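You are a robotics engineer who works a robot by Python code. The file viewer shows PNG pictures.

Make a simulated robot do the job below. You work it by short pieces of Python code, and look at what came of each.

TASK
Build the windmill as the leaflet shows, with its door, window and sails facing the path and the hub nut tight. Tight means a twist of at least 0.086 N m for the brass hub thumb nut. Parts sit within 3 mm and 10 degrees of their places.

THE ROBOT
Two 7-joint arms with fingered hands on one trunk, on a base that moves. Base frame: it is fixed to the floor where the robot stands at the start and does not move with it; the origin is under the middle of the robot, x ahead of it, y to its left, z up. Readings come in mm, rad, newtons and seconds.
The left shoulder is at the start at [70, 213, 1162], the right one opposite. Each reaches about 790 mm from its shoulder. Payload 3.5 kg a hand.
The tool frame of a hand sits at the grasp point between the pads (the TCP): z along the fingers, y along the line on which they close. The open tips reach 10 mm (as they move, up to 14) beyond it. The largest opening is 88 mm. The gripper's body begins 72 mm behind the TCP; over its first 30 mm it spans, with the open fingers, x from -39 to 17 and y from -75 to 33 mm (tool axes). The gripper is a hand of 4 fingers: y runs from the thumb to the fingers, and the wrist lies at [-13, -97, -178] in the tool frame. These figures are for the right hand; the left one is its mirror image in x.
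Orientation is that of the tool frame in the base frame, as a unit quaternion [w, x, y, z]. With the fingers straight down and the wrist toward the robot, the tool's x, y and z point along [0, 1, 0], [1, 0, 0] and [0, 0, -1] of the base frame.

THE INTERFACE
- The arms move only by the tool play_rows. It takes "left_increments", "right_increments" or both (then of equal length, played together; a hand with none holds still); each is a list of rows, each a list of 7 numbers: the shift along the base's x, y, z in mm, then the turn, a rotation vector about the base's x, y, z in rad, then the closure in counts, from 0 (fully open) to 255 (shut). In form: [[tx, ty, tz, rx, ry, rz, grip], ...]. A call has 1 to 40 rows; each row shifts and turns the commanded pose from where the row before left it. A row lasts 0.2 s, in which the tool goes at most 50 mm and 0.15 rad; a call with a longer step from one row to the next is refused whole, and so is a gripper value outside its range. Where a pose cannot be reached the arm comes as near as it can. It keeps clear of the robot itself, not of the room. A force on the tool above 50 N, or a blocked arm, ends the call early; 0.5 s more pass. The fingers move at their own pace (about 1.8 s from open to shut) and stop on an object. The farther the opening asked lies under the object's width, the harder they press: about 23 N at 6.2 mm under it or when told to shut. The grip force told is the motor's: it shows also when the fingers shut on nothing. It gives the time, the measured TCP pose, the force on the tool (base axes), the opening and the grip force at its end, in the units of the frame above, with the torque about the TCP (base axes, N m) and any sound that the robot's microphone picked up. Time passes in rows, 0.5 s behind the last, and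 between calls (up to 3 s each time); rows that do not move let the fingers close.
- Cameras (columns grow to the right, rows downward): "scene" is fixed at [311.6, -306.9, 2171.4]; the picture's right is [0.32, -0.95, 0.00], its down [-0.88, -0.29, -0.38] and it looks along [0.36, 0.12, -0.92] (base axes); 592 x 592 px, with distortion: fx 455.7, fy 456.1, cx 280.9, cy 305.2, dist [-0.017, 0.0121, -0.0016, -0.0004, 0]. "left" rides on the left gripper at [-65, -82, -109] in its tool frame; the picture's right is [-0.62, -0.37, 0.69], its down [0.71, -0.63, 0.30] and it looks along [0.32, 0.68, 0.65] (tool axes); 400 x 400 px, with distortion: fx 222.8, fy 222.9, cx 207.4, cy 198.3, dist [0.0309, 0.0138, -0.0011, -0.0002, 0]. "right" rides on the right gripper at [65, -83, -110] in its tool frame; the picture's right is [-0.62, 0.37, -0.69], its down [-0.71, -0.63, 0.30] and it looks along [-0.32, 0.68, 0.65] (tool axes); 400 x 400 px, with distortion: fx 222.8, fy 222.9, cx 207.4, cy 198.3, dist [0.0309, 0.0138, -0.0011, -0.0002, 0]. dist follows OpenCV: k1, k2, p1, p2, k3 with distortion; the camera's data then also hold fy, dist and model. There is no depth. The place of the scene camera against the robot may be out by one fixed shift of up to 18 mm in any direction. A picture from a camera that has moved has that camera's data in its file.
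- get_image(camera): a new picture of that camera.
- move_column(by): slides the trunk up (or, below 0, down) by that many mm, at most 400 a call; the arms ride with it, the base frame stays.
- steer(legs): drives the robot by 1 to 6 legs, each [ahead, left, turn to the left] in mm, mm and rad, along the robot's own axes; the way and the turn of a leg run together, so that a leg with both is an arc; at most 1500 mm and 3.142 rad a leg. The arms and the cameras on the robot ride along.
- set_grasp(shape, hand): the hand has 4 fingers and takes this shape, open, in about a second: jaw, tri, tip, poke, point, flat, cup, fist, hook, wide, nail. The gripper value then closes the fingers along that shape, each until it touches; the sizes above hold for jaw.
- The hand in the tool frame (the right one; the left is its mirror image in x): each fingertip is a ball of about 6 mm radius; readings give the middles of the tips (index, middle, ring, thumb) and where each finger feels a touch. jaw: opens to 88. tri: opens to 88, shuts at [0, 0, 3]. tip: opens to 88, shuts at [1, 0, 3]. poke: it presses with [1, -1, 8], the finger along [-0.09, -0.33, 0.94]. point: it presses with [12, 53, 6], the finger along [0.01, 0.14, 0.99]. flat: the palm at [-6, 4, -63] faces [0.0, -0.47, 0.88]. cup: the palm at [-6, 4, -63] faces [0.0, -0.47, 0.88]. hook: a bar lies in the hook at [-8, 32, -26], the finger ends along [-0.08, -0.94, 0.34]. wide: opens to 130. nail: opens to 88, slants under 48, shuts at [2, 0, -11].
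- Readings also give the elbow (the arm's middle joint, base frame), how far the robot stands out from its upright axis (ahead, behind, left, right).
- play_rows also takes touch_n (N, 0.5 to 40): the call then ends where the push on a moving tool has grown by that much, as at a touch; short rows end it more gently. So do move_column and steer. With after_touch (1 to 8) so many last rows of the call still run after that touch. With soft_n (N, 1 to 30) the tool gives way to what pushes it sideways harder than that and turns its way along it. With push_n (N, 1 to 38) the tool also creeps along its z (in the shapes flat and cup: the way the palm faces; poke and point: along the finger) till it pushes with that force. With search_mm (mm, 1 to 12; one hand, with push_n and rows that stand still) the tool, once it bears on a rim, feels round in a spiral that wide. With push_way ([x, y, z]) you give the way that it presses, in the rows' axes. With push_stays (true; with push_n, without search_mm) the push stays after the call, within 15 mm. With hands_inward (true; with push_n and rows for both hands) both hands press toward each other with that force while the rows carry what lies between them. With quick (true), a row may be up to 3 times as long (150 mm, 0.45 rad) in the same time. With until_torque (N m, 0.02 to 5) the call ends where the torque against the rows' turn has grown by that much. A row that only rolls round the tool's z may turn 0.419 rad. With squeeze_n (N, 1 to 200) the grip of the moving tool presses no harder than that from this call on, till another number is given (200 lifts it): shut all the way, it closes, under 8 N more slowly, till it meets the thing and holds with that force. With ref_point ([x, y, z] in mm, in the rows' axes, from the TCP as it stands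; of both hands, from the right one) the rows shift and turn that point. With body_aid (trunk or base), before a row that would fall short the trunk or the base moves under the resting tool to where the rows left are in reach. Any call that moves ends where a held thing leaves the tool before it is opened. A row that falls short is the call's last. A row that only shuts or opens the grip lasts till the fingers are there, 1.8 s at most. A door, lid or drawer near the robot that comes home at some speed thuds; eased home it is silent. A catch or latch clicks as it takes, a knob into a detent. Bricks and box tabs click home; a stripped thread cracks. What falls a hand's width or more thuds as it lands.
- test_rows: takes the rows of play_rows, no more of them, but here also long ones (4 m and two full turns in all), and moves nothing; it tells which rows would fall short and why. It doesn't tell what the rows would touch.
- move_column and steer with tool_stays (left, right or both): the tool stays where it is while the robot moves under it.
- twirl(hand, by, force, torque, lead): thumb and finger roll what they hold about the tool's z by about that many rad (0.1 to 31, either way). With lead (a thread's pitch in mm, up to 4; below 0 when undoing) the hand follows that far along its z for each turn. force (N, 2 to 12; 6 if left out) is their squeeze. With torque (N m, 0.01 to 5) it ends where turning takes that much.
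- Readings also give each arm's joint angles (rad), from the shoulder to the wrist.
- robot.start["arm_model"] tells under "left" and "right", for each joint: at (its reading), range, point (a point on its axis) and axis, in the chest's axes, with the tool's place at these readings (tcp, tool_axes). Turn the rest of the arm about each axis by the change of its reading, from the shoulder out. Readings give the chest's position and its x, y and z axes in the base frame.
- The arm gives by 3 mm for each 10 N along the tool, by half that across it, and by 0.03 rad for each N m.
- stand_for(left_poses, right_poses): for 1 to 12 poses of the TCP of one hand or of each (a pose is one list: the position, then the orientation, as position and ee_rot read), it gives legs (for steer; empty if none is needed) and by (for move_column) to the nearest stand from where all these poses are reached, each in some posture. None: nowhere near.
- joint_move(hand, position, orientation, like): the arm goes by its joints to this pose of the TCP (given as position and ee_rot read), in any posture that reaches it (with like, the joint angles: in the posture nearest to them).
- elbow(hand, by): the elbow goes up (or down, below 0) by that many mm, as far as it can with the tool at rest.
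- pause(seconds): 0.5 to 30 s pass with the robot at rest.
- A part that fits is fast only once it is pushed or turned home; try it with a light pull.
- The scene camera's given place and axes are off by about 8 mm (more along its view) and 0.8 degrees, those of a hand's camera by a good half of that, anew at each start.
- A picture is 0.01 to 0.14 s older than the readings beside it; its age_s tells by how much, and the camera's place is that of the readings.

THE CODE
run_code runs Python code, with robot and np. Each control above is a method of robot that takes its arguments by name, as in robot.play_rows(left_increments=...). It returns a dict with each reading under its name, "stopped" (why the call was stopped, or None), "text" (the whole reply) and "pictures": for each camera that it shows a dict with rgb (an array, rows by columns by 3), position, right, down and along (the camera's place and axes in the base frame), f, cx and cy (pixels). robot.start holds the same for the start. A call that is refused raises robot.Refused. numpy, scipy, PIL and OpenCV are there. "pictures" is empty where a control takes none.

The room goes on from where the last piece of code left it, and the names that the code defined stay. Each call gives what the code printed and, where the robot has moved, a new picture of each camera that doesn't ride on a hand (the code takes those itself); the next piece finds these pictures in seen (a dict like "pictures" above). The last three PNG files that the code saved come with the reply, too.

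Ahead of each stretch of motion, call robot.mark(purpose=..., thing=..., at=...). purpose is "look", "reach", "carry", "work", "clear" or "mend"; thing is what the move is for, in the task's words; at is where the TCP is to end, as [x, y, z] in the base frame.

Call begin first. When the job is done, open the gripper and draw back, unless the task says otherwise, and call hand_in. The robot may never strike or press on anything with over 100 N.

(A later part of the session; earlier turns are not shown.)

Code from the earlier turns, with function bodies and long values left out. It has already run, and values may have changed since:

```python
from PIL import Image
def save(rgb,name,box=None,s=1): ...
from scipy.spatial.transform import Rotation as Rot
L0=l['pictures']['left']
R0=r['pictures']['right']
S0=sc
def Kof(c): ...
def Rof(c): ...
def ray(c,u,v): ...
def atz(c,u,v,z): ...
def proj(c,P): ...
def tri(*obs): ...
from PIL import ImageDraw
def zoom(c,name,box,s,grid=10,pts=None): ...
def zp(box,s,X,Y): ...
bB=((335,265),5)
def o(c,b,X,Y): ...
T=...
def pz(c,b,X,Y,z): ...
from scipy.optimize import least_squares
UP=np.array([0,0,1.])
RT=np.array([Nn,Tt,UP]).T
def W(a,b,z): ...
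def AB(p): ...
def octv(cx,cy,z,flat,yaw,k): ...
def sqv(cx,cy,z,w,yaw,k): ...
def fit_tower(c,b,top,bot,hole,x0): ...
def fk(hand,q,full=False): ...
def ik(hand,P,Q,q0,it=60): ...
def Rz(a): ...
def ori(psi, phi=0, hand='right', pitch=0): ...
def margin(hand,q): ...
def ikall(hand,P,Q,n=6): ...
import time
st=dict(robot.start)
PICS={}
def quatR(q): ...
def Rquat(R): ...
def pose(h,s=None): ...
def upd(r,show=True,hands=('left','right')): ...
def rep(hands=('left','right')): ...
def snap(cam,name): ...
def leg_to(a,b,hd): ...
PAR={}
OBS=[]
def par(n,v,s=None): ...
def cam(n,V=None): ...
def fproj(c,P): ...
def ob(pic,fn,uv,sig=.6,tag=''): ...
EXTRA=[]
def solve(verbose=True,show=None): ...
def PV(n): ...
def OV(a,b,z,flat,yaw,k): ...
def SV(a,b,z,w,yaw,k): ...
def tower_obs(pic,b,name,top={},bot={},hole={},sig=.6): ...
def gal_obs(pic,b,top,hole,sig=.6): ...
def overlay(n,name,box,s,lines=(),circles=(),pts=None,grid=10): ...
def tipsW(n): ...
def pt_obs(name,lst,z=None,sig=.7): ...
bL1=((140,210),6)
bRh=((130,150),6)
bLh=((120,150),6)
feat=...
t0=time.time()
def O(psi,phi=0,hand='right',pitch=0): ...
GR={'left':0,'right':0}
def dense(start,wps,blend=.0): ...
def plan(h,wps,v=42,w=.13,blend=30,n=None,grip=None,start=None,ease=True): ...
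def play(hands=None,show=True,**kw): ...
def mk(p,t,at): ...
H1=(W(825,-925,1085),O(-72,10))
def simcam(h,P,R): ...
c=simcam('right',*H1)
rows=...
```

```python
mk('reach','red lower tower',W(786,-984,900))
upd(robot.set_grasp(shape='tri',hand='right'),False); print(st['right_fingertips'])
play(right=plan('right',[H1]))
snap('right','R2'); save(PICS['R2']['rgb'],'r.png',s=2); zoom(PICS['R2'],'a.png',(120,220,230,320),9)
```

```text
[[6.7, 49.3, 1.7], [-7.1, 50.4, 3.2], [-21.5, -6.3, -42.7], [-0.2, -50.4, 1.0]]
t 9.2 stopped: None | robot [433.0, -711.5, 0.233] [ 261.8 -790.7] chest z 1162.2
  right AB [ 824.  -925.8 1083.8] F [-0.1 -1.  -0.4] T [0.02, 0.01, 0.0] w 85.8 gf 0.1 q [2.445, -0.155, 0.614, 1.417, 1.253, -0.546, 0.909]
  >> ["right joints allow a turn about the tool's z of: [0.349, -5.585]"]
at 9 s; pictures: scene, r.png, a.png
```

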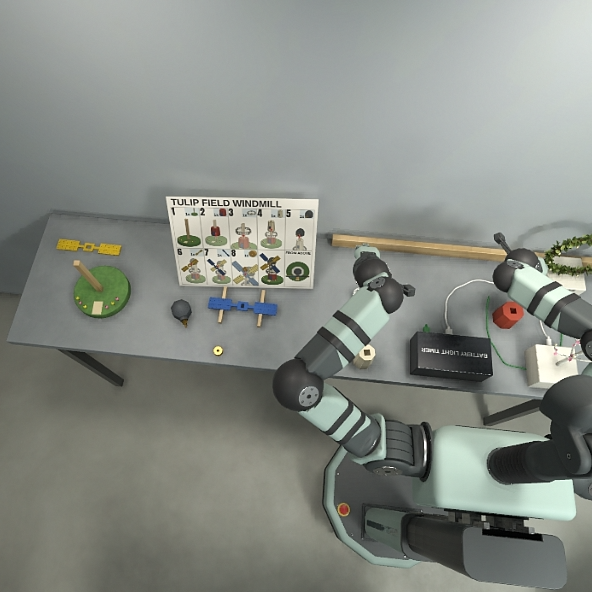

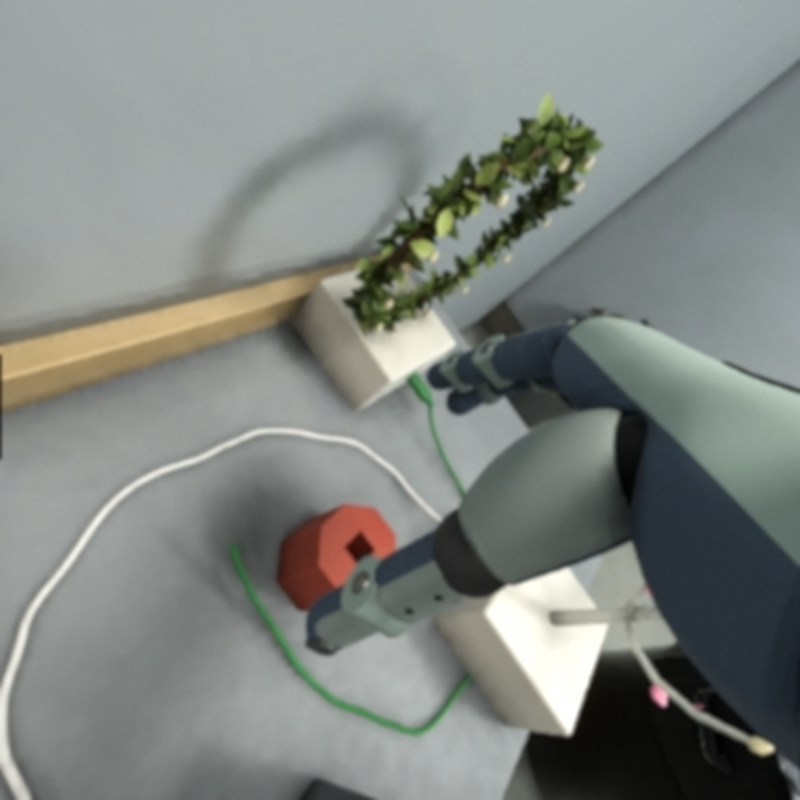

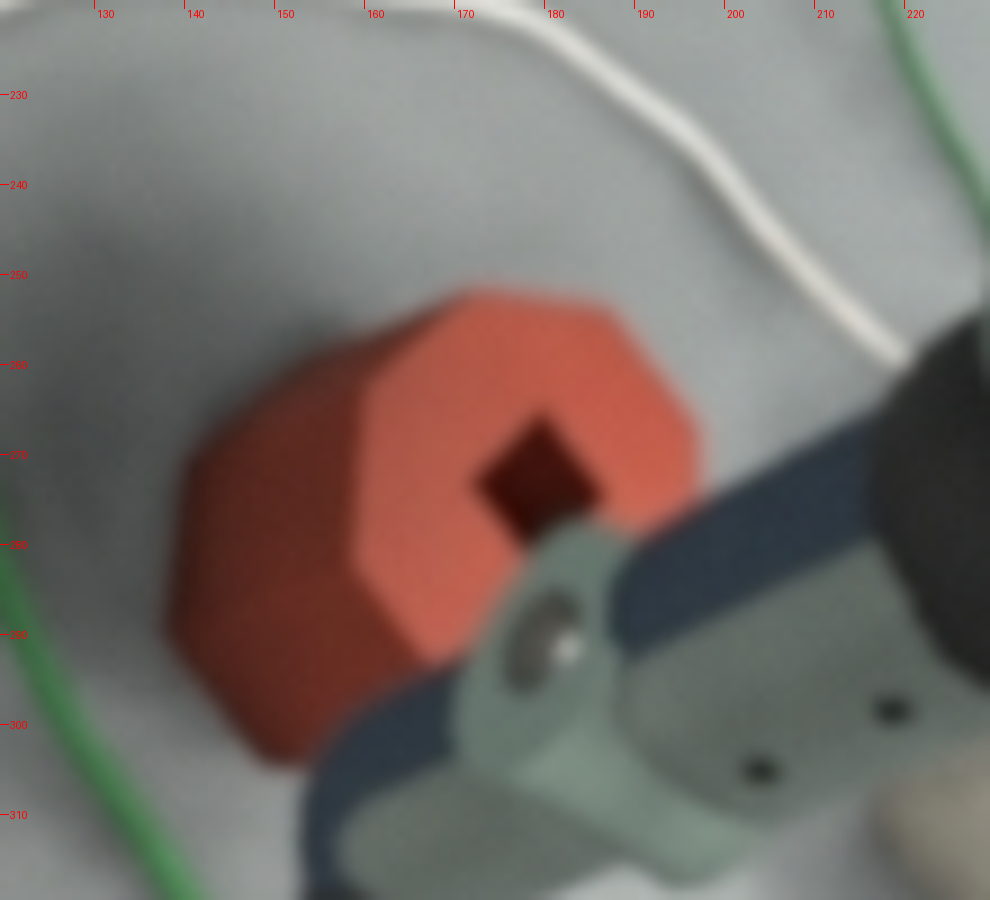

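```python
def tower_lines(a,b,z0,h,ft,fb,yaw,w=17.5):
    Ls=[[OV(a,b,z0+h,ft,yaw,k) for k in range(9)],[OV(a,b,z0,fb,yaw,k) for k in range(9)],[SV(a,b,z0+h,w,yaw,k) for k in range(5)]]
    return Ls
a,b,y=PV('red'); h,ft,fb,w=PV('red_d'); z0=PV('zt')[0]
overlay('R2','a.png',(130,240,205,315),13,lines=tower_lines(a,b,z0,h,ft,fb,y),pts=[OV(a,b,z0,fb,y,k) for k in range(8)])
im=PICS['R2']['rgb'].astype(float)[240:315,130:205]
e=np.clip((im/110)**.8*255,0,255); save(e,'b.png',s=13)
```

```text
at 9 s; pictures: a.png, b.png
```

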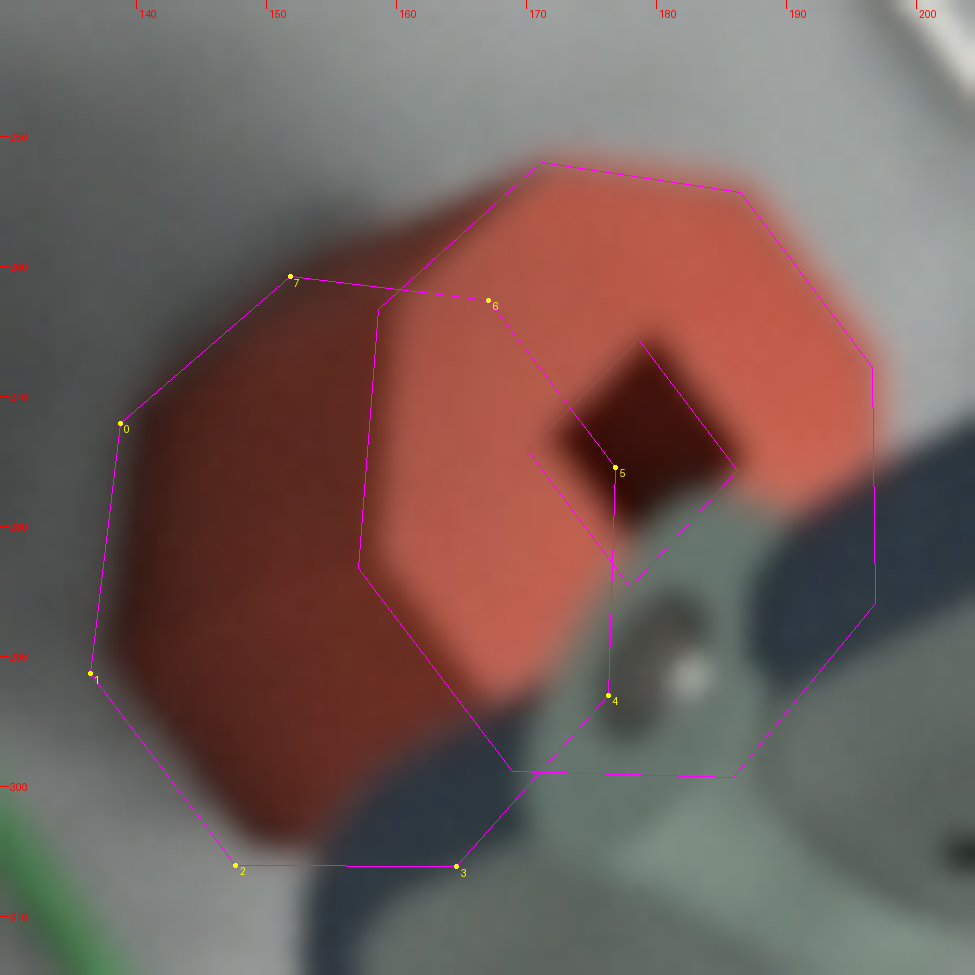

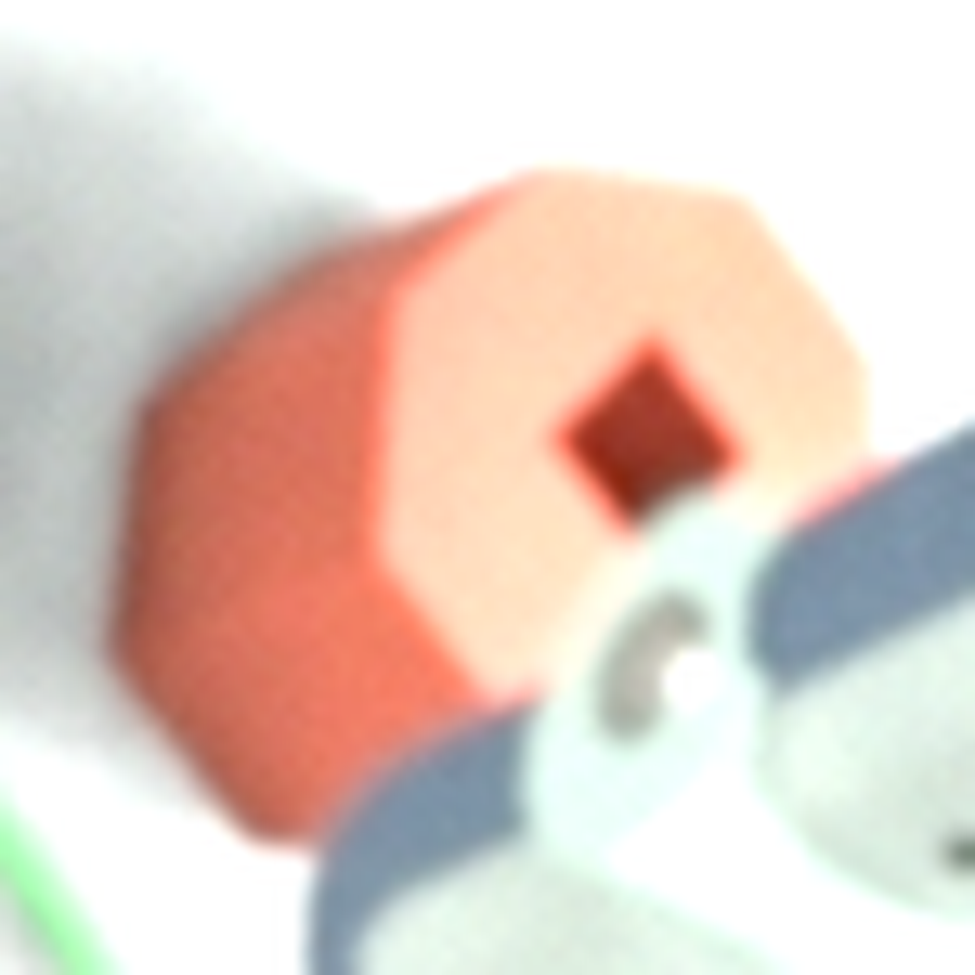

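```python
tower_obs('R2',((130,240),13),'red',{7:(545,155),6:(745,180),5:(885,358),0:(390,298),1:(373,552),2:(487,700)},{0:(140,410),1:(103,650),2:(245,840),7:(318,252)},{3:(652,327),0:(545,438),2:(752,460)})
solve(show=['c_left','c_right','c_scene','zt','red','red_d','gal','gal_d'])
zoom(PICS['R2'],'a.png',(210,260,400,400),5)
zoom(S0,'b.png',(520,310,592,400),11)
cs=cam('S0'); c2=cam('R2')
for nm,s_,r_ in [('foot',(556.3,363.5),(277,308.5)),('tip1',(555,344),(381,373)),('blossom',(554.3,352.7),(329,347))]:
    p,e=tri((cs,*s_),(c2,*r_)); print(nm,AB(p),e)
def chest():
    return np.array(st['chest position']),np.array(st['chest axes']).T
def arm_pts(h,P,R,q0=None,steps=None):
    cp,cR=chest(); q=np.array(q0 if q0 is not None else st[h+'_joint angles'])
    q,ok=ik(h,cR.T@(P-cp),cR.T@R,q,100); p,_,pts,_=fk(h,q,True)
    return q,ok,AB(cp+pts@cR.T)
for g,ph in ((-42,38),(-42,30),(-87,38)):
    q,ok,pts=arm_pts('right',W(786,-984,905),O(g,ph)); print(g,ph,ok,q.round(2).tolist());print(pts[3:])
```

```text
c_left [0.021 0.15  0.002] [ 3.2 -4.  -9.9] sd [0.13 0.17 0.08] [1.1 1.  1.5]
c_right [ 0.112 -0.307 -0.556] [-2.6  2.3 -0.1] sd [0.15 0.18 0.16] [1.1 1.1 1.4]
c_scene [ 0.087 -0.28  -0.253] [-8.7 12.5  1.2] sd [0.32 0.19 0.08] [5.2 7.6 2.1]
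zt [858.] sd [2.5]
red [ 785.4 -986.6    2.5] sd [0.4 0.6 0.4]
red_d [64.1 59.4 65.2 17.4] sd [1.  0.5 0.9 0.5]
gal [ 801.1 -565.6   -7.9] sd [1.  0.7 0.4]
gal_d [19.  90.3  5.2 17.7] sd [1.8 0.7 1.4 0.6]
rms 0.67 worst [('R2', 'red top2', [2.7, 3.9]), ('S0', 'gal top2', [-0.2, -1.1]), ('S0', 'gal top3', [0.6, -0.8]), ('S0', 'axle tip', [1.0, 0.3]), ('R2', 'red bot7', [-1.0, 0.6])]
foot [  632.8 -1091.7   930.2] [1.7, 1.7]
tip1 [  632.7 -1004.4  1082.4] [1.2, 1.2]
blossom [  628.4 -1030.6  1028.8] [0.5, 0.5]
-42 38 True [2.17, 0.53, 0.4, 2.17, 0.42, 0.84, 0.64]
[[  565.5 -1140.6  1286.7]
 [  628.4 -1022.1  1108. ]
 [  634.  -1007.9  1037.3]
 [  676.7 -1010.   1002.7]]
-42 30 True [2.2, 0.42, 0.45, 2.14, 0.62, 0.69, 0.78]
[[  573.1 -1110.   1302. ]
 [  639.   -991.2  1124.5]
 [  647.   -993.2  1052.7]
 [  686.4  -999.1  1014.7]]
-87 38 True [2.06, -0.09, 0.57, 1.92, 1.26, 0.23, 2.05]
[[ 605.1 -958.4 1277.5]
 [ 638.8 -846.2 1087.1]
 [ 661.4 -893.5 1037.3]
 [ 690.2 -925.2 1002.7]]
at 9 s; pictures: a.png, b.png
```

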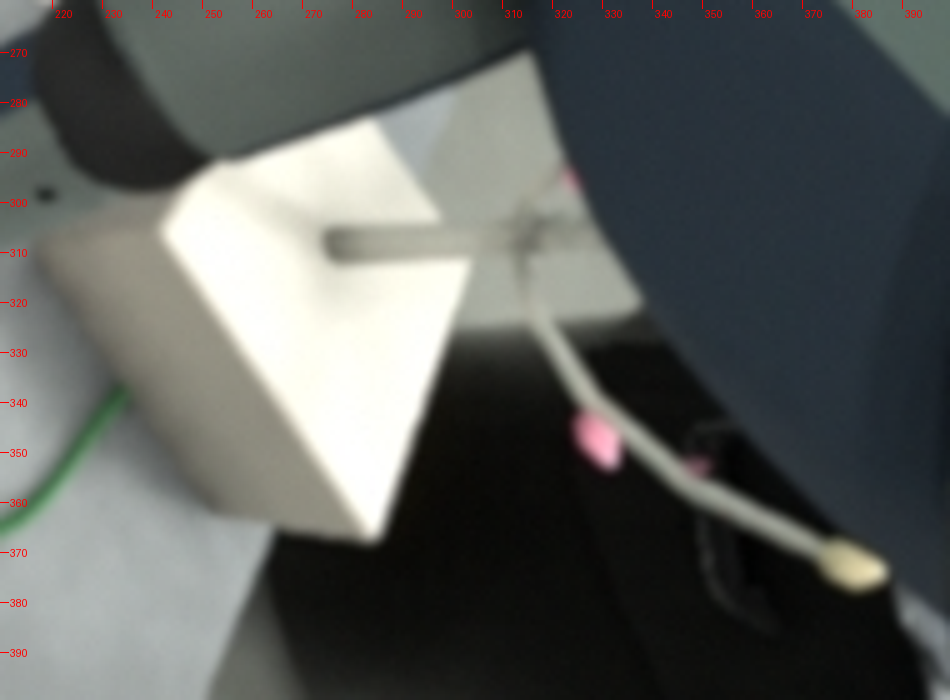

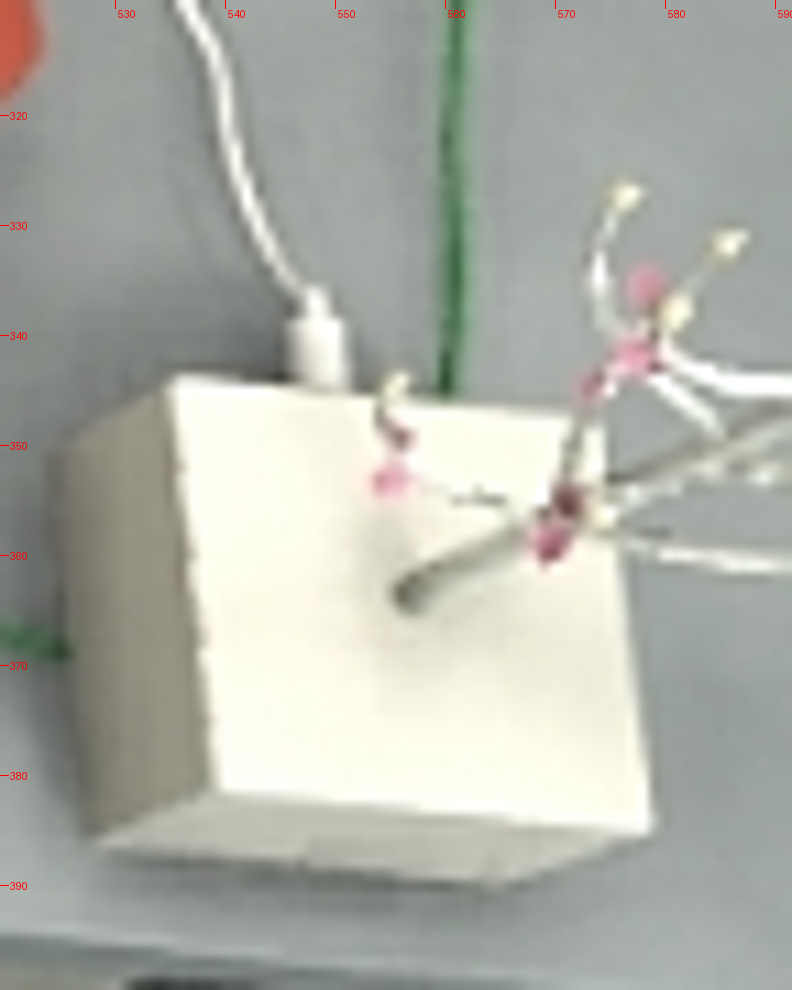

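```python
print(st['right_elbow'],AB(st['right_elbow']))
rx,ry,rh=st['robot x, y, heading']
def relpose(x,y,z,psi,phi,hand='right',pitch=0):
    rx,ry,rh=st['robot x, y, heading']
    return np.array([rx,ry,0])+Rz(rh)@np.array([x,y,z]),Rz(rh)@ori(psi,phi,hand,pitch)
G=W(785.4,-986.6,903); Rg=O(-87.5,36)
base_w=[(G+UP*60,Rg),(G,Rg),(G+UP*200,Rg)]
print(robot.test_rows(right_increments=plan('right',base_w[:2]))['text'])
def longrows(h,wps):
    p,R=pose(h); rows=[]
    for P,Q in wps:
        rv=Rot.from_matrix(Q@R.T).as_rotvec(); rows.append([*map(float,P-p),*map(float,rv),0]); p,R=P,Q
    return rows
for (x,y) in [(500,-280),(480,-400),(420,-480),(350,-550),(520,-480)]:
    out=[]
    for psi in (-135,-150,-165,-180):
        w=base_w+[relpose(x,y,1120,-100,36),relpose(x,y,1120,psi,36),relpose(x,y,925,psi,36)]
        t=robot.test_rows(right_increments=longrows('right',w))['text'].split('\n')[0]
        out.append('ok' if 'every' in t else t[28:130])
    print(x,y,out)
```

```text
[735.8, -792.6, 1371.1] [ 538.6 -937.8 1371.1]
every row is in reach
right fingertips at the last pose, as now bent (base frame): [[1007.0, -830.0, 906.0], [997.0, -834.0, 897.0], [943.0, -791.0, 929.0], [975.0, -736.0, 904.0]]
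500 -280 ['ok', " row 5, 6 (row 5: the arm would meet the robot's body; short by 0.0 mm and 0.192 rad; another posture ", " row 5, 6 (row 5: the arm would meet the robot's body; short by 0.0 mm and 0.454 rad; another posture ", " row 5, 6 (row 5: the arm would meet the robot's body; short by 0.0 mm and 0.698 rad; another posture "]
480 -400 ['ok', 'ok', 'ok', 'ok']
420 -480 [' row 4, 5 (row 4: joint 1, 5 at its end (1 is at the shoulder); short by 42.0 mm and 0.035 rad; anothe', ' row 4, 5 (row 4: joint 1, 5 at its end (1 is at the shoulder); short by 42.0 mm and 0.035 rad; anothe', ' row 4, 5 (row 4: joint 1, 5 at its end (1 is at the shoulder); short by 42.0 mm and 0.035 rad; anothe', ' row 4, 5 (row 4: joint 1, 5 at its end (1 is at the shoulder); short by 42.0 mm and 0.035 rad; anothe']
350 -550 [' row 4, 5 (row 4: joint 1, 5 at its end (1 is at the shoulder); short by 165.0 mm and 0.087 rad; anoth', ' row 4, 5 (row 4: joint 1, 5 at its end (1 is at the shoulder); short by 165.0 mm and 0.087 rad; anoth', ' row 4, 5 (row 4: joint 1, 5 at its end (1 is at the shoulder); short by 165.0 mm and 0.087 rad; anoth', ' row 4, 5 (row 4: joint 1, 5 at its end (1 is at the shoulder); short by 165.0 mm and 0.087 rad; anoth']
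520 -480 ['ok', 'ok', 'ok', 'ok']
at 9 s; pictures: scene
```

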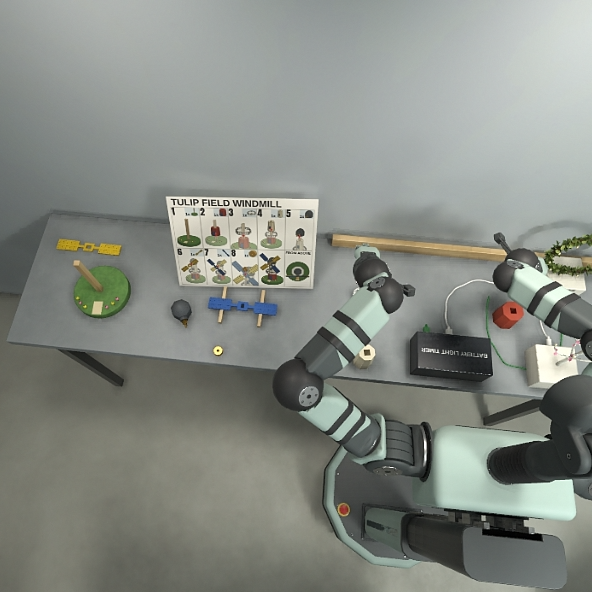

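```python
OBS[:]=[o_ for o_ in OBS if not(o_[0]=='R2' and o_[4]=='red top2')]
mk('reach','red lower tower and white gallery',W(790,-986.6,908))
upd(robot.set_grasp(shape='jaw',hand='right'),False)
upd(robot.set_grasp(shape='wide',hand='left'),False); print(st['left_fingertips'],st['left_gripper_width'],st['right_fingertips'])
RgR=O(-87.5,43); fR=RT@Rz(np.radians(-87.5))@np.array([0,1,0.]); GRd=W(785.4,-986.6,908)+fR*4
RgL=O(-7.9,30,'left'); GL=W(801.1,-565.6,875)
wR=[(GRd-fR*25+UP*75,RgR),(GRd-fR*18+UP*42,RgR)]; wL=[(GL+UP*75,RgL)]
a_=plan('right',wR); b_=plan('left',wL); n=max(len(a_),len(b_)); a_=plan('right',wR,n=n); b_=plan('left',wL,n=n)
print(n,robot.test_rows(right_increments=a_,left_increments=b_)['text'])
```

```text
[[-4.9, 69.8, -10.7], [9.3, 70.6, -10.1], [23.2, 67.2, -12.3], [1.0, -69.3, -11.9]] 126.9 [[5.6, 49.2, 1.3], [-9.2, 50.3, 2.7], [-23.8, 49.8, 0.6], [-0.2, -50.4, 1.0]]
8 every row is in reach
left fingertips at the last pose, as now bent (base frame): [[977.0, -365.0, 964.0], [976.0, -354.0, 956.0], [973.0, -341.0, 950.0], [837.0, -372.0, 961.0]]
right fingertips at the last pose, as now bent (base frame): [[992.0, -835.0, 953.0], [983.0, -838.0, 942.0], [971.0, -841.0, 935.0], [961.0, -740.0, 951.0]]
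at 11 s; pictures: scene
```

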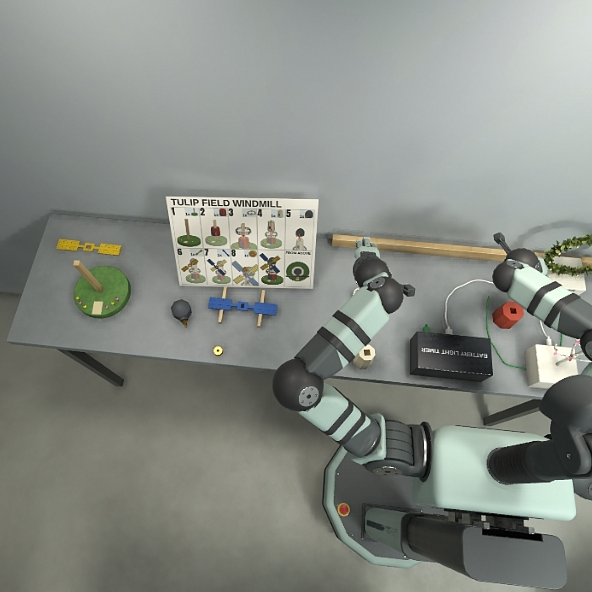

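```python
play(right=plan('right',wR,n=10),left=plan('left',wL,n=10))
snap('right','R3');snap('left','L3')
a,b,y=PV('red'); h,ft,fb,w=PV('red_d'); z0=PV('zt')[0]
overlay('R3','a.png',(100,120,300,320),5,lines=tower_lines(a,b,z0,h,ft,fb,y),pts=[OV(a,b,z0+h,ft,y,k) for k in range(8)])
def gal_lines():
    a,b,y=PV('gal'); h,ft,fh,w=PV('gal_d'); z0=PV('zt')[0]
    return [[OV(a,b,z0+h,ft,y,k) for k in range(9)],[SV(a,b,z0+fh,w,y,k) for k in range(5)]]
overlay('L3','b.png',(130,130,330,330),5,lines=gal_lines(),pts=gal_lines()[0][:8]+gal_lines()[1][:4])
save(np.hstack([PICS['L3']['rgb'],PICS['R3']['rgb']]),'c.png',s=1.5)
```

```text
t 14.1 stopped: None | robot [433.0, -711.5, 0.233] [ 261.8 -790.7] chest z 1161.0
  left AB [ 801.7 -567.1  950.9] F [ 0.7  0.1 -0.6] T [0.02, -0.01, 0.01] w 128.7 gf 0.0 q [2.115, 1.04, 0.744, 1.82, 0.354, -0.133, -0.696]
  right AB [ 771.4 -987.1  950.2] F [ 0.2  0.3 -0.5] T [0.02, -0.02, -0.04] w 87.9 gf 0.1 q [2.229, -0.129, 0.559, 2.1, 1.237, 0.208, 2.201]
  >> ["left joints allow a turn about the tool's z of: [2.269, -2.094]", "right joints allow a turn about the tool's z of: [2.094, -0.524]"]
at 14 s; pictures: scene, a.png, b.png, c.png
```

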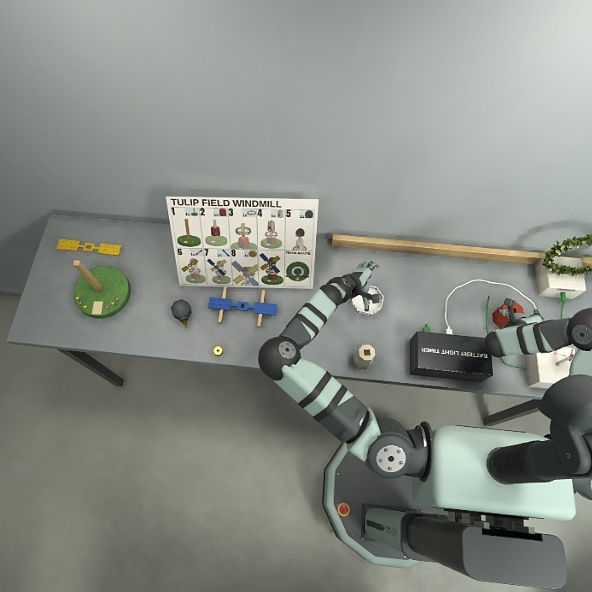

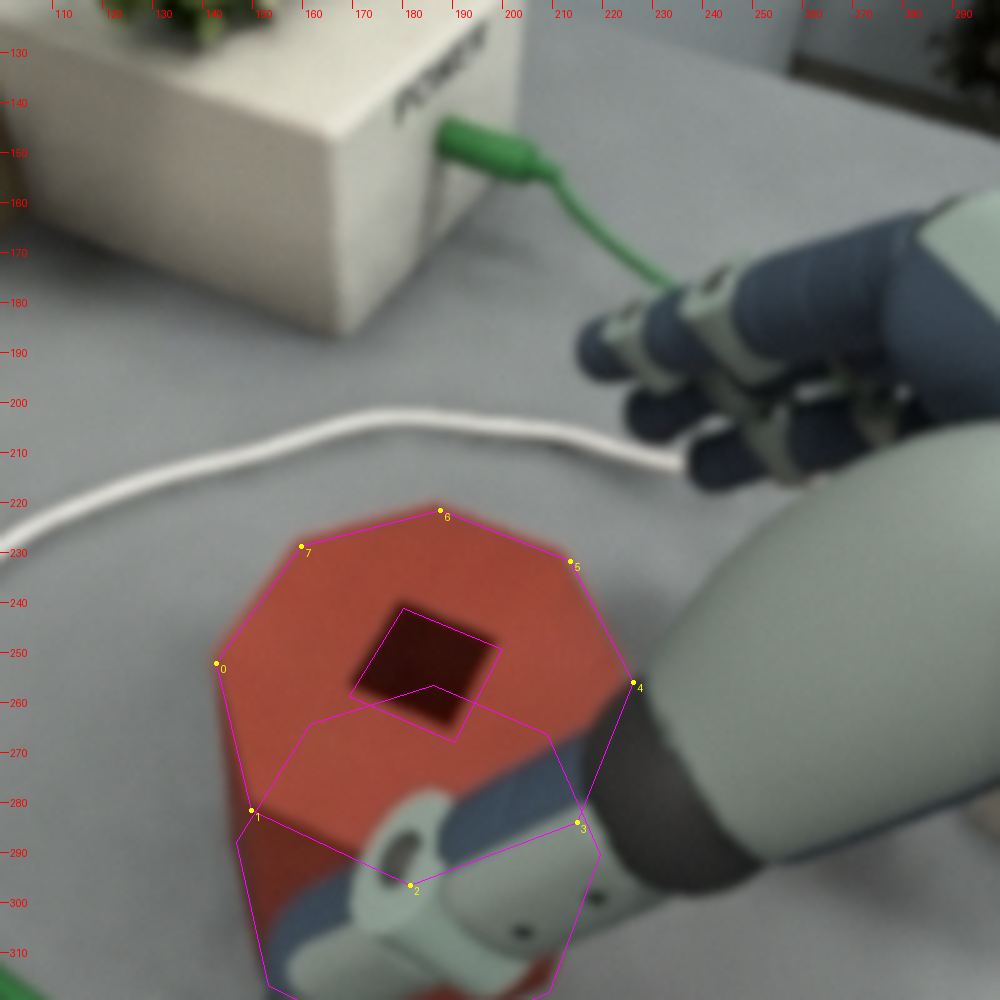

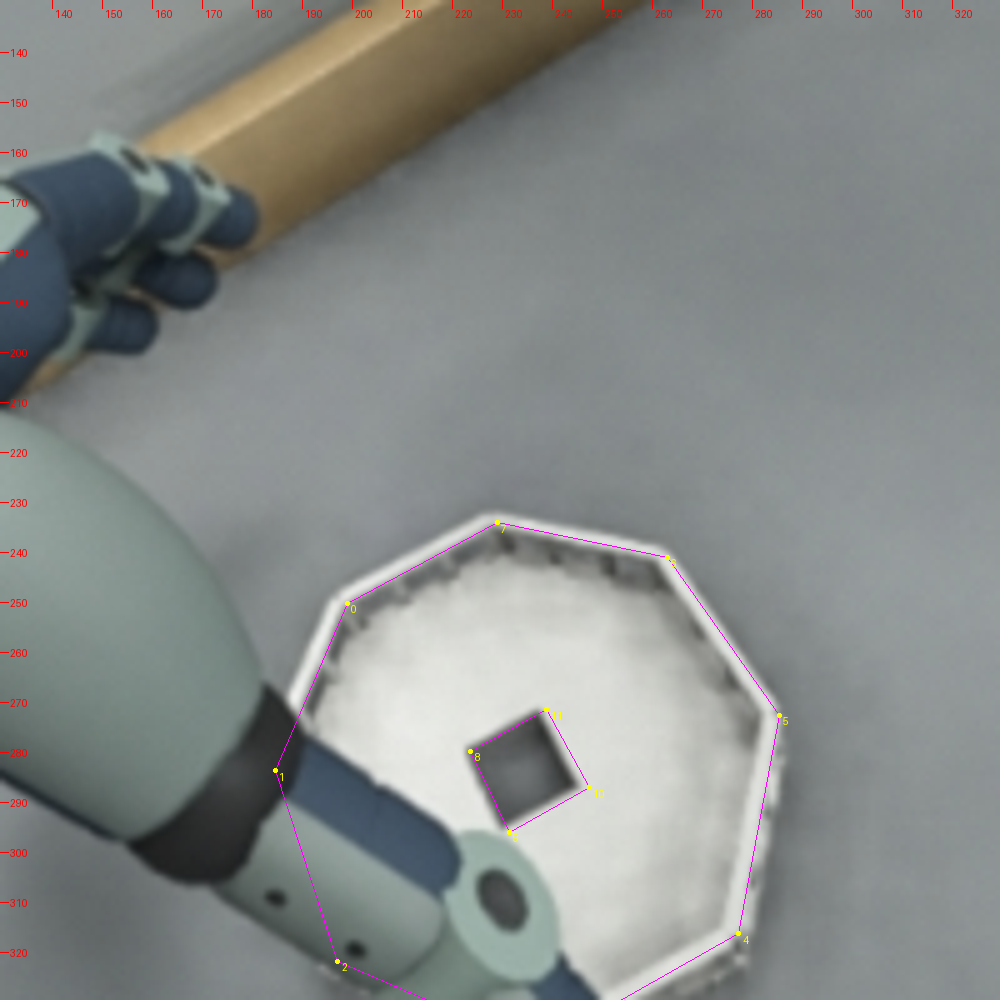

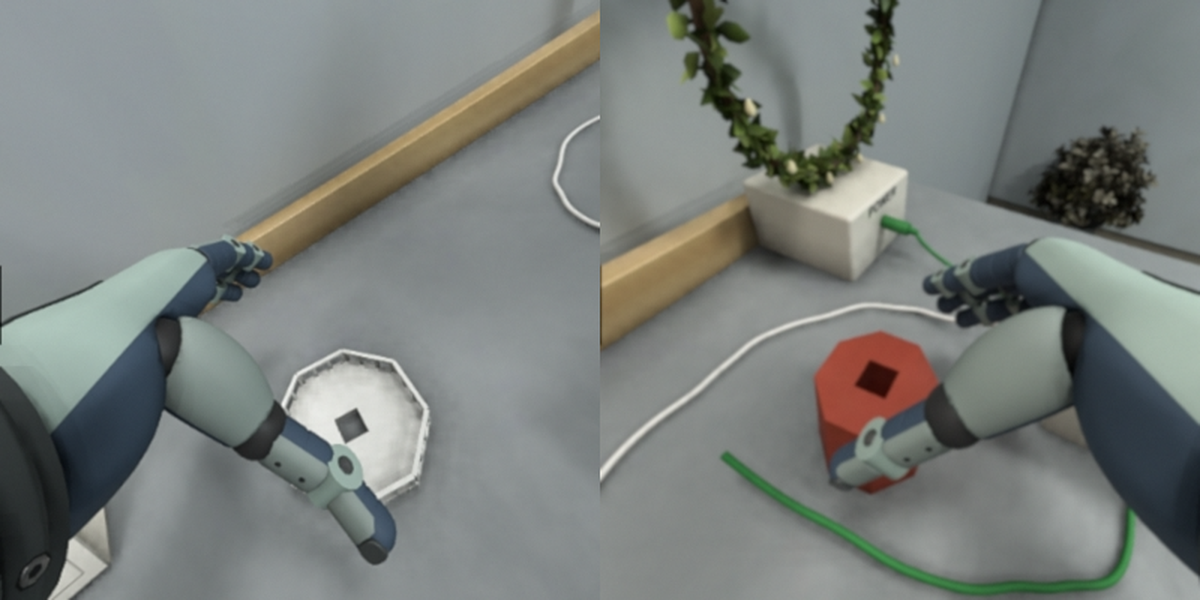

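```python
tower_obs('R3',((100,120),5),'red',{6:(440,501),7:(301,540),0:(212,655),1:(250,802),5:(570,553)},{},{3:(400,599),0:(347,685),1:(451,731),2:(499,639)})
gal_obs('L3',((130,130),5),{7:(494,520),0:(340,600),6:(663,556),5:(773,715),4:(735,930)},{0:(466,747),1:(505,829),2:(581,785),3:(541,705)})
pt_obs('gcable',[('R3',((0,0),1.5),126,457),('R2',((0,0),2),233,549),('R1',((0,0),2),277,514),('S0',bB,768,156)],z=(2.5,1),sig=.8)
solve(show=['c_left','c_right','c_scene','zt','red','red_d','gal','gal_d'])
zoom(PICS['L3'],'a.png',(180,225,300,345),9)
```

```text
c_left [ 0.124 -0.06   0.013] [  4.   -3.  -10.2] sd [0.08 0.1  0.07] [0.5 0.8 1. ]
c_right [ 0.409 -0.185 -0.612] [-3.1  3.9 -0.2] sd [0.11 0.14 0.14] [0.7 0.9 1.1]
c_scene [-0.025 -0.27  -0.293] [-9.6  9.1 -0.3] sd [0.3  0.18 0.06] [4.8 7.3 1.7]
zt [862.2] sd [1.3]
red [ 785.5 -985.6    2.8] sd [0.3 0.4 0.3]
red_d [62.7 59.1 65.1 17.2] sd [0.9 0.4 0.8 0.3]
gal [ 800.5 -564.6   -7.9] sd [0.7 0.6 0.3]
gal_d [17.5 89.7  4.5 17.5] sd [1.4 0.6 1.3 0.4]
rms 0.96 worst [('R2', 'gcable', [-8.2, -7.1]), ('R3', 'gcable', [4.3, 0.0]), ('S0', 'gcable', [-1.9, 1.1]), ('R1', 'gcable', [-1.4, -1.2]), ('S0', 'gal top2', [-0.2, -1.0])]
at 14 s; pictures: a.png
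```

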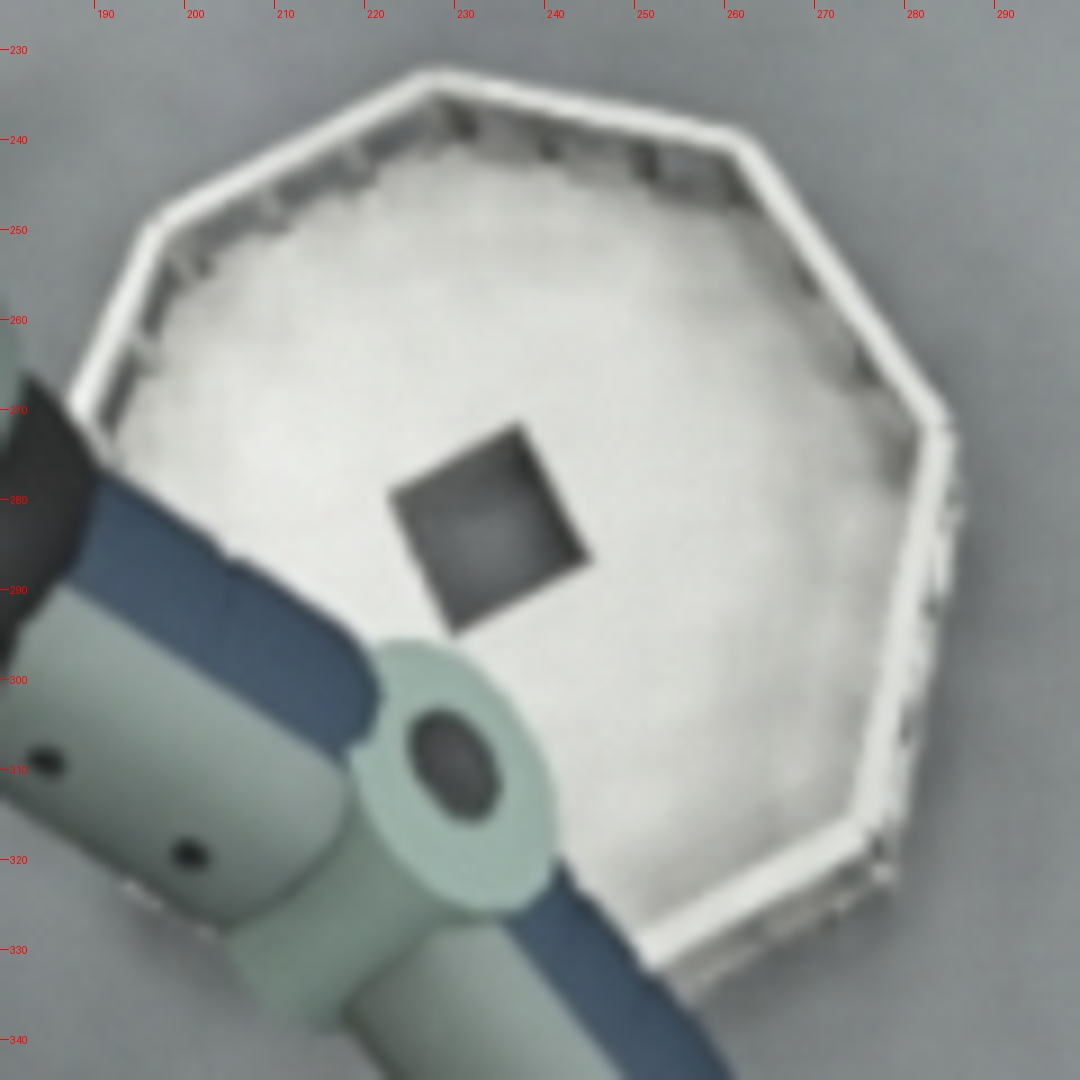

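```python
EXTRA.pop()
solve(show=['c_left','c_right','c_scene','zt','red','red_d','gal','gal_d','gcable'])
```

```text
c_left [ 0.127 -0.054  0.008] [  3.8  -2.9 -10.3] sd [0.08 0.1  0.07] [0.5 0.8 1. ]
c_right [ 0.397 -0.214 -0.593] [-2.9  3.9 -0.7] sd [0.11 0.14 0.14] [0.7 0.9 1.1]
c_scene [ 0.045 -0.195 -0.272] [-11.7  10.8  -0.3] sd [0.3  0.18 0.06] [4.8 7.3 1.7]
zt [860.3] sd [1.3]
red [ 785.4 -985.8    2.8] sd [0.3 0.4 0.3]
red_d [64.  59.3 64.8 17.3] sd [1.  0.4 0.8 0.3]
gal [ 801.  -564.5   -8. ] sd [0.7 0.6 0.3]
gal_d [18.1 90.1  5.  17.6] sd [1.4 0.6 1.3 0.4]
gcable [ 835.5 -928.8  899. ] sd [1.  0.7 2.1]
rms 0.5 worst [('S0', 'gal top2', [-0.2, -1.0]), ('S0', 'axle tip', [1.3, 0.3]), ('S0', 'gal top3', [0.5, -0.8]), ('R2', 'red bot7', [-1.1, 0.8]), ('R1', 'red top1', [0.7, -0.7])]
at 14 s; pictures: none, as the robot has not moved
```

```python
def green_pts(n,box):
    im=PICS[n]['rgb'].astype(float); m=(im[...,1]>im[...,0]*1.35)&(im[...,1]>im[...,2]*1.25)&(im[...,1]>45)
    mm=np.zeros_like(m); mm[box[1]:box[3],box[0]:box[2]]=True; return m&mm
from scipy import ndimage as ndi
DT={n:ndi.gaussian_filter(green_pts(n,b).astype(float),1.2) for n,b in [('R2',(100,260,250,380)),('R1',(40,240,150,400)),('S0',(480,290,530,375))]}
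m=green_pts('R3',(70,290,380,400)); c3=cam('R3'); cab=[]
for u in range(86,345,14):
    v=np.where(m[:,u])[0]
    if len(v)==0: continue
    v=v[v>v.max()-14].mean(); o_,d_=ray(c3,u,v); ts=np.arange(90,330,.5); P=o_+ts[:,None]*d_
    sc_=np.ones(len(ts))
    for n,D in DT.items():
        uv=fproj(cam(n),P); sc_*=ndi.map_coordinates(D,[uv[:,1],uv[:,0]],order=1)+.02
    cab.append(P[sc_.argmax()]); print(u,AB(cab[-1]),sc_.max().round(2))
```

```text
86 [ 833.8 -929.2  898.2] 0.01
100 [ 823.9 -929.   888.5] 0.2
114 [ 811.7 -928.6  884.1] 0.27
128 [ 801.2 -929.4  876.5] 0.12
142 [ 790.3 -930.7  870.7] 0.31
156 [ 778.4 -931.6  869. ] 0.32
170 [ 767.  -932.8  863.4] 0.18
184 [ 754.7 -932.8  861.3] 0.3
198 [ 743.  -933.   863.1] 0.22
212 [ 732.2 -934.9  860.6] 0.21
226 [ 721.9 -936.6  862.1] 0.07
240 [ 712.  -939.4  861.7] 0.01
254 [ 701.8 -944.2  857.6] 0.09
268 [ 693.  -949.   859.9] 0.15
282 [ 684.4 -953.6  862.6] 0.04
296 [ 674.2 -958.3  860.4] 0.09
310 [ 664.8 -963.6  860.6] 0.15
324 [ 655.6 -968.6  861.2] 0.08
338 [ 650.4 -972.1  870.8] 0.02
at 14 s; pictures: none, as the robot has not moved
```

```python
zt=PV('zt')[0]
a,b,y=PV('red'); RgR=O(y-90,43); fR=RT@Rz(np.radians(y-90))@np.array([0,1,0.]); GRd=W(a,b,910)+fR*3.5
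a,b,y=PV('gal'); RgL=O(y,30,'left'); GL=W(a,b,884)
play(right=plan('right',[(GRd,RgR)],n=7),left=plan('left',[(GL,RgL)],n=7,grip=40))
print(st['left_fingertips']); 
def tips(h): p,R=pose(h); return AB(p+np.array(st[h+'_fingertips'])@R.T)
print(tips('left'),tips('right'))
snap('right','R4');snap('left','L4')
save(np.hstack([PICS['L4']['rgb'],PICS['R4']['rgb']]),'c.png',s=2)
```

```text
t 15.8 stopped: None | robot [433.0, -711.5, 0.233] [ 261.8 -790.7] chest z 1161.0
  left AB [ 799.9 -565.8  885.7] F [-0.2 -1.1  0.6] T [0.01, 0.01, 0.01] w 109.9 gf 0.0 q [1.929, 1.0, 0.707, 1.752, 0.175, -0.087, -0.77]
  right AB [ 789.  -986.9  910.5] F [0.  0.6 0.8] T [0.01, -0.01, 0.04] w 87.9 gf 0.0 q [2.087, -0.168, 0.49, 1.967, 1.213, 0.265, 2.196]
  >> ["left joints allow a turn about the tool's z of: [1.92, -2.094]", "right joints allow a turn about the tool's z of: [2.269, -0.524]"]
[[-5.0, 59.7, -2.7], [9.0, 59.1, -2.6], [22.6, 61.0, -6.4], [-0.1, -61.0, -4.5]]
[[ 858.5 -577.4  890.7]
 [ 859.7 -565.4  883.6]
 [ 863.6 -552.2  880.1]
 [ 739.9 -554.8  889.5]] [[  796.2 -1035.8   913.4]
 [  786.4 -1037.3   902.2]
 [  774.3 -1037.4   893.8]
 [  787.3  -936.5   909.7]]
at 16 s; pictures: scene, c.png
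```

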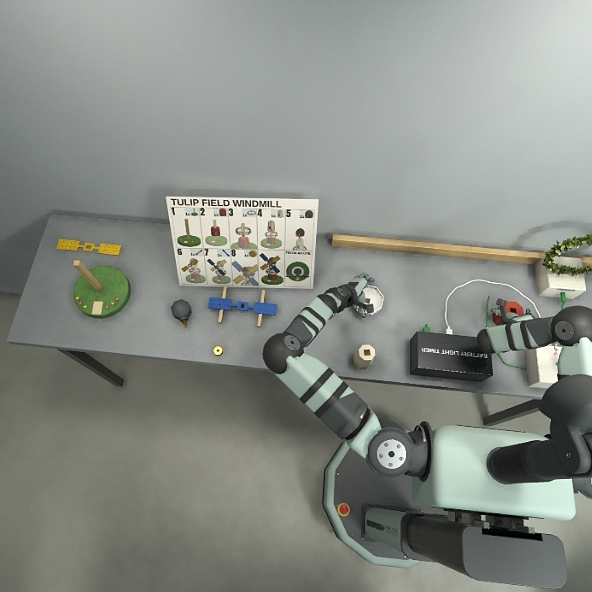

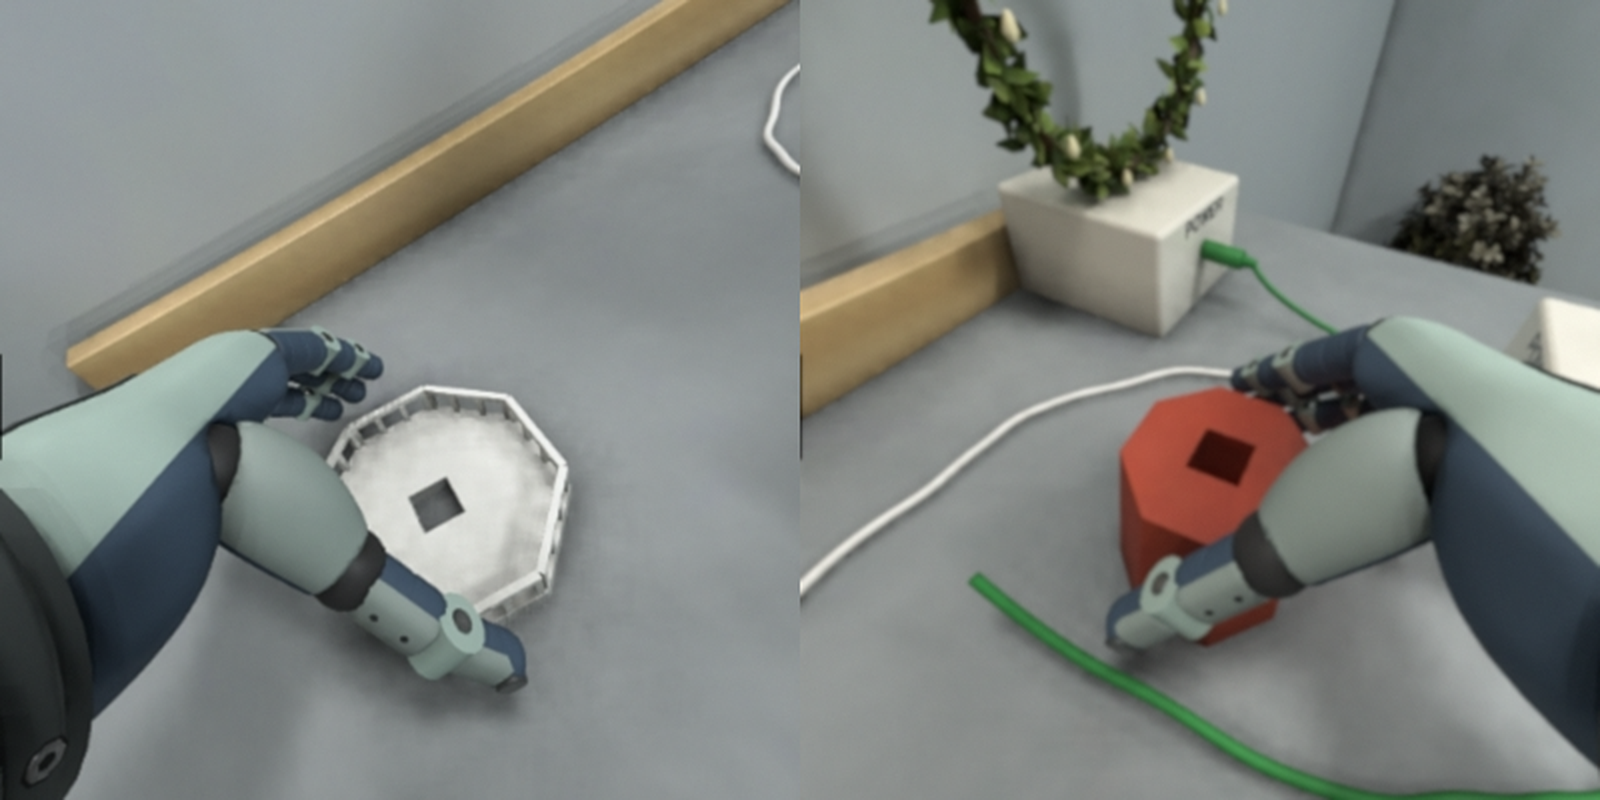

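```python
Z=lambda g:[0,0,0,0,0,0,g]
mk('reach','red lower tower',GRd)
r=play(right=[Z(255)],squeeze_n=18); print(tips('right'),st['right_fingertips'])
mk('reach','white gallery',GL-UP*9)
r=play(left=[[0,0,-3,0,0,0,40]]*3+[[0,0,-1.5,0,0,0,40]]*7,touch_n=2); print(tips('left'))
snap('right','R5');snap('left','L5')
save(np.hstack([PICS['L5']['rgb'],PICS['R5']['rgb']]),'c.png',s=2)
```

```text
t 17.7 stopped: None | robot [433.0, -711.5, 0.233] [ 261.8 -790.7] chest z 1161.0
  right AB [ 789.1 -986.7  910.9] F [0.6 1.  0.3] T [-0.05, -0.02, -0.01] w 55.3 gf 18.8 q [2.089, -0.168, 0.49, 1.967, 1.213, 0.265, 2.196]
   right_touch [[4.8, 32.2, 3.9], [-9.8, 30.8, 3.6], [-23.5, 31.7, 0.5], [0.8, -30.3, 3.7]]
  >> ['left_mean force: [-0.08, -0.17, 0.06]', 'right_mean force: [0.26, 0.14, 0.1]', 'right_touch: [[4.8, 32.2, 3.9], [-9.8, 30.8, 3.6], [-23.5, 31.7, 0.5], [0.8, -30.3, 3.7]]', "right joints allow a turn about the tool's z of: [2.269, -0.524]"]
[[  795.8 -1021.2   912.2]
 [  786.7 -1021.1   902.7]
 [  774.4 -1022.4   894.5]
 [  790.1  -952.4   908.7]] [[4.6, 34.8, 2.5], [-8.5, 34.3, 3.2], [-23.1, 35.0, 0.7], [0.4, -34.2, 3.4]]
t 20.0 stopped: stopped in row 9 (left hand): the force on the tool changed by as much as was asked; the commanded pose now lies on the row's line, as far along as the tool got | robot [433.0, -711.5, 0.233] [ 261.8 -790.7] chest z 1161.0
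  left AB [ 800.2 -565.7  870.8] F [0.1 0.4 0.8] T [0.07, -0.1, 0.0] w 110.0 gf 0.1 q [1.888, 0.988, 0.702, 1.731, 0.138, -0.079, -0.78]
   left_touch [None, None, [25.7, 65.0, -1.7], None]
   right_touch [[5.7, 30.9, 4.1], [-9.4, 31.0, 3.5], [-23.3, 30.5, 0.6], [0.1, -29.2, 2.9]]
  >> ['left_touch: [-, -, [25.7, 65.0, -1.7], -]', 'right_touch: [[5.7, 30.9, 4.1], [-9.4, 31.0, 3.5], [-23.3, 30.5, 0.6], [0.1, -29.2, 2.9]]', "left joints allow a turn about the tool's z of: [1.92, -2.094]", "stopped in row 9 (left hand): the force on the tool changed by as much as was asked; the commanded pose now lies on the row's line, as far along as the tool got"]
[[ 858.8 -577.2  876. ]
 [ 860.  -565.1  868.9]
 [ 863.8 -551.9  865.5]
 [ 740.1 -554.8  874.4]]
at 20 s; pictures: scene, c.png
```

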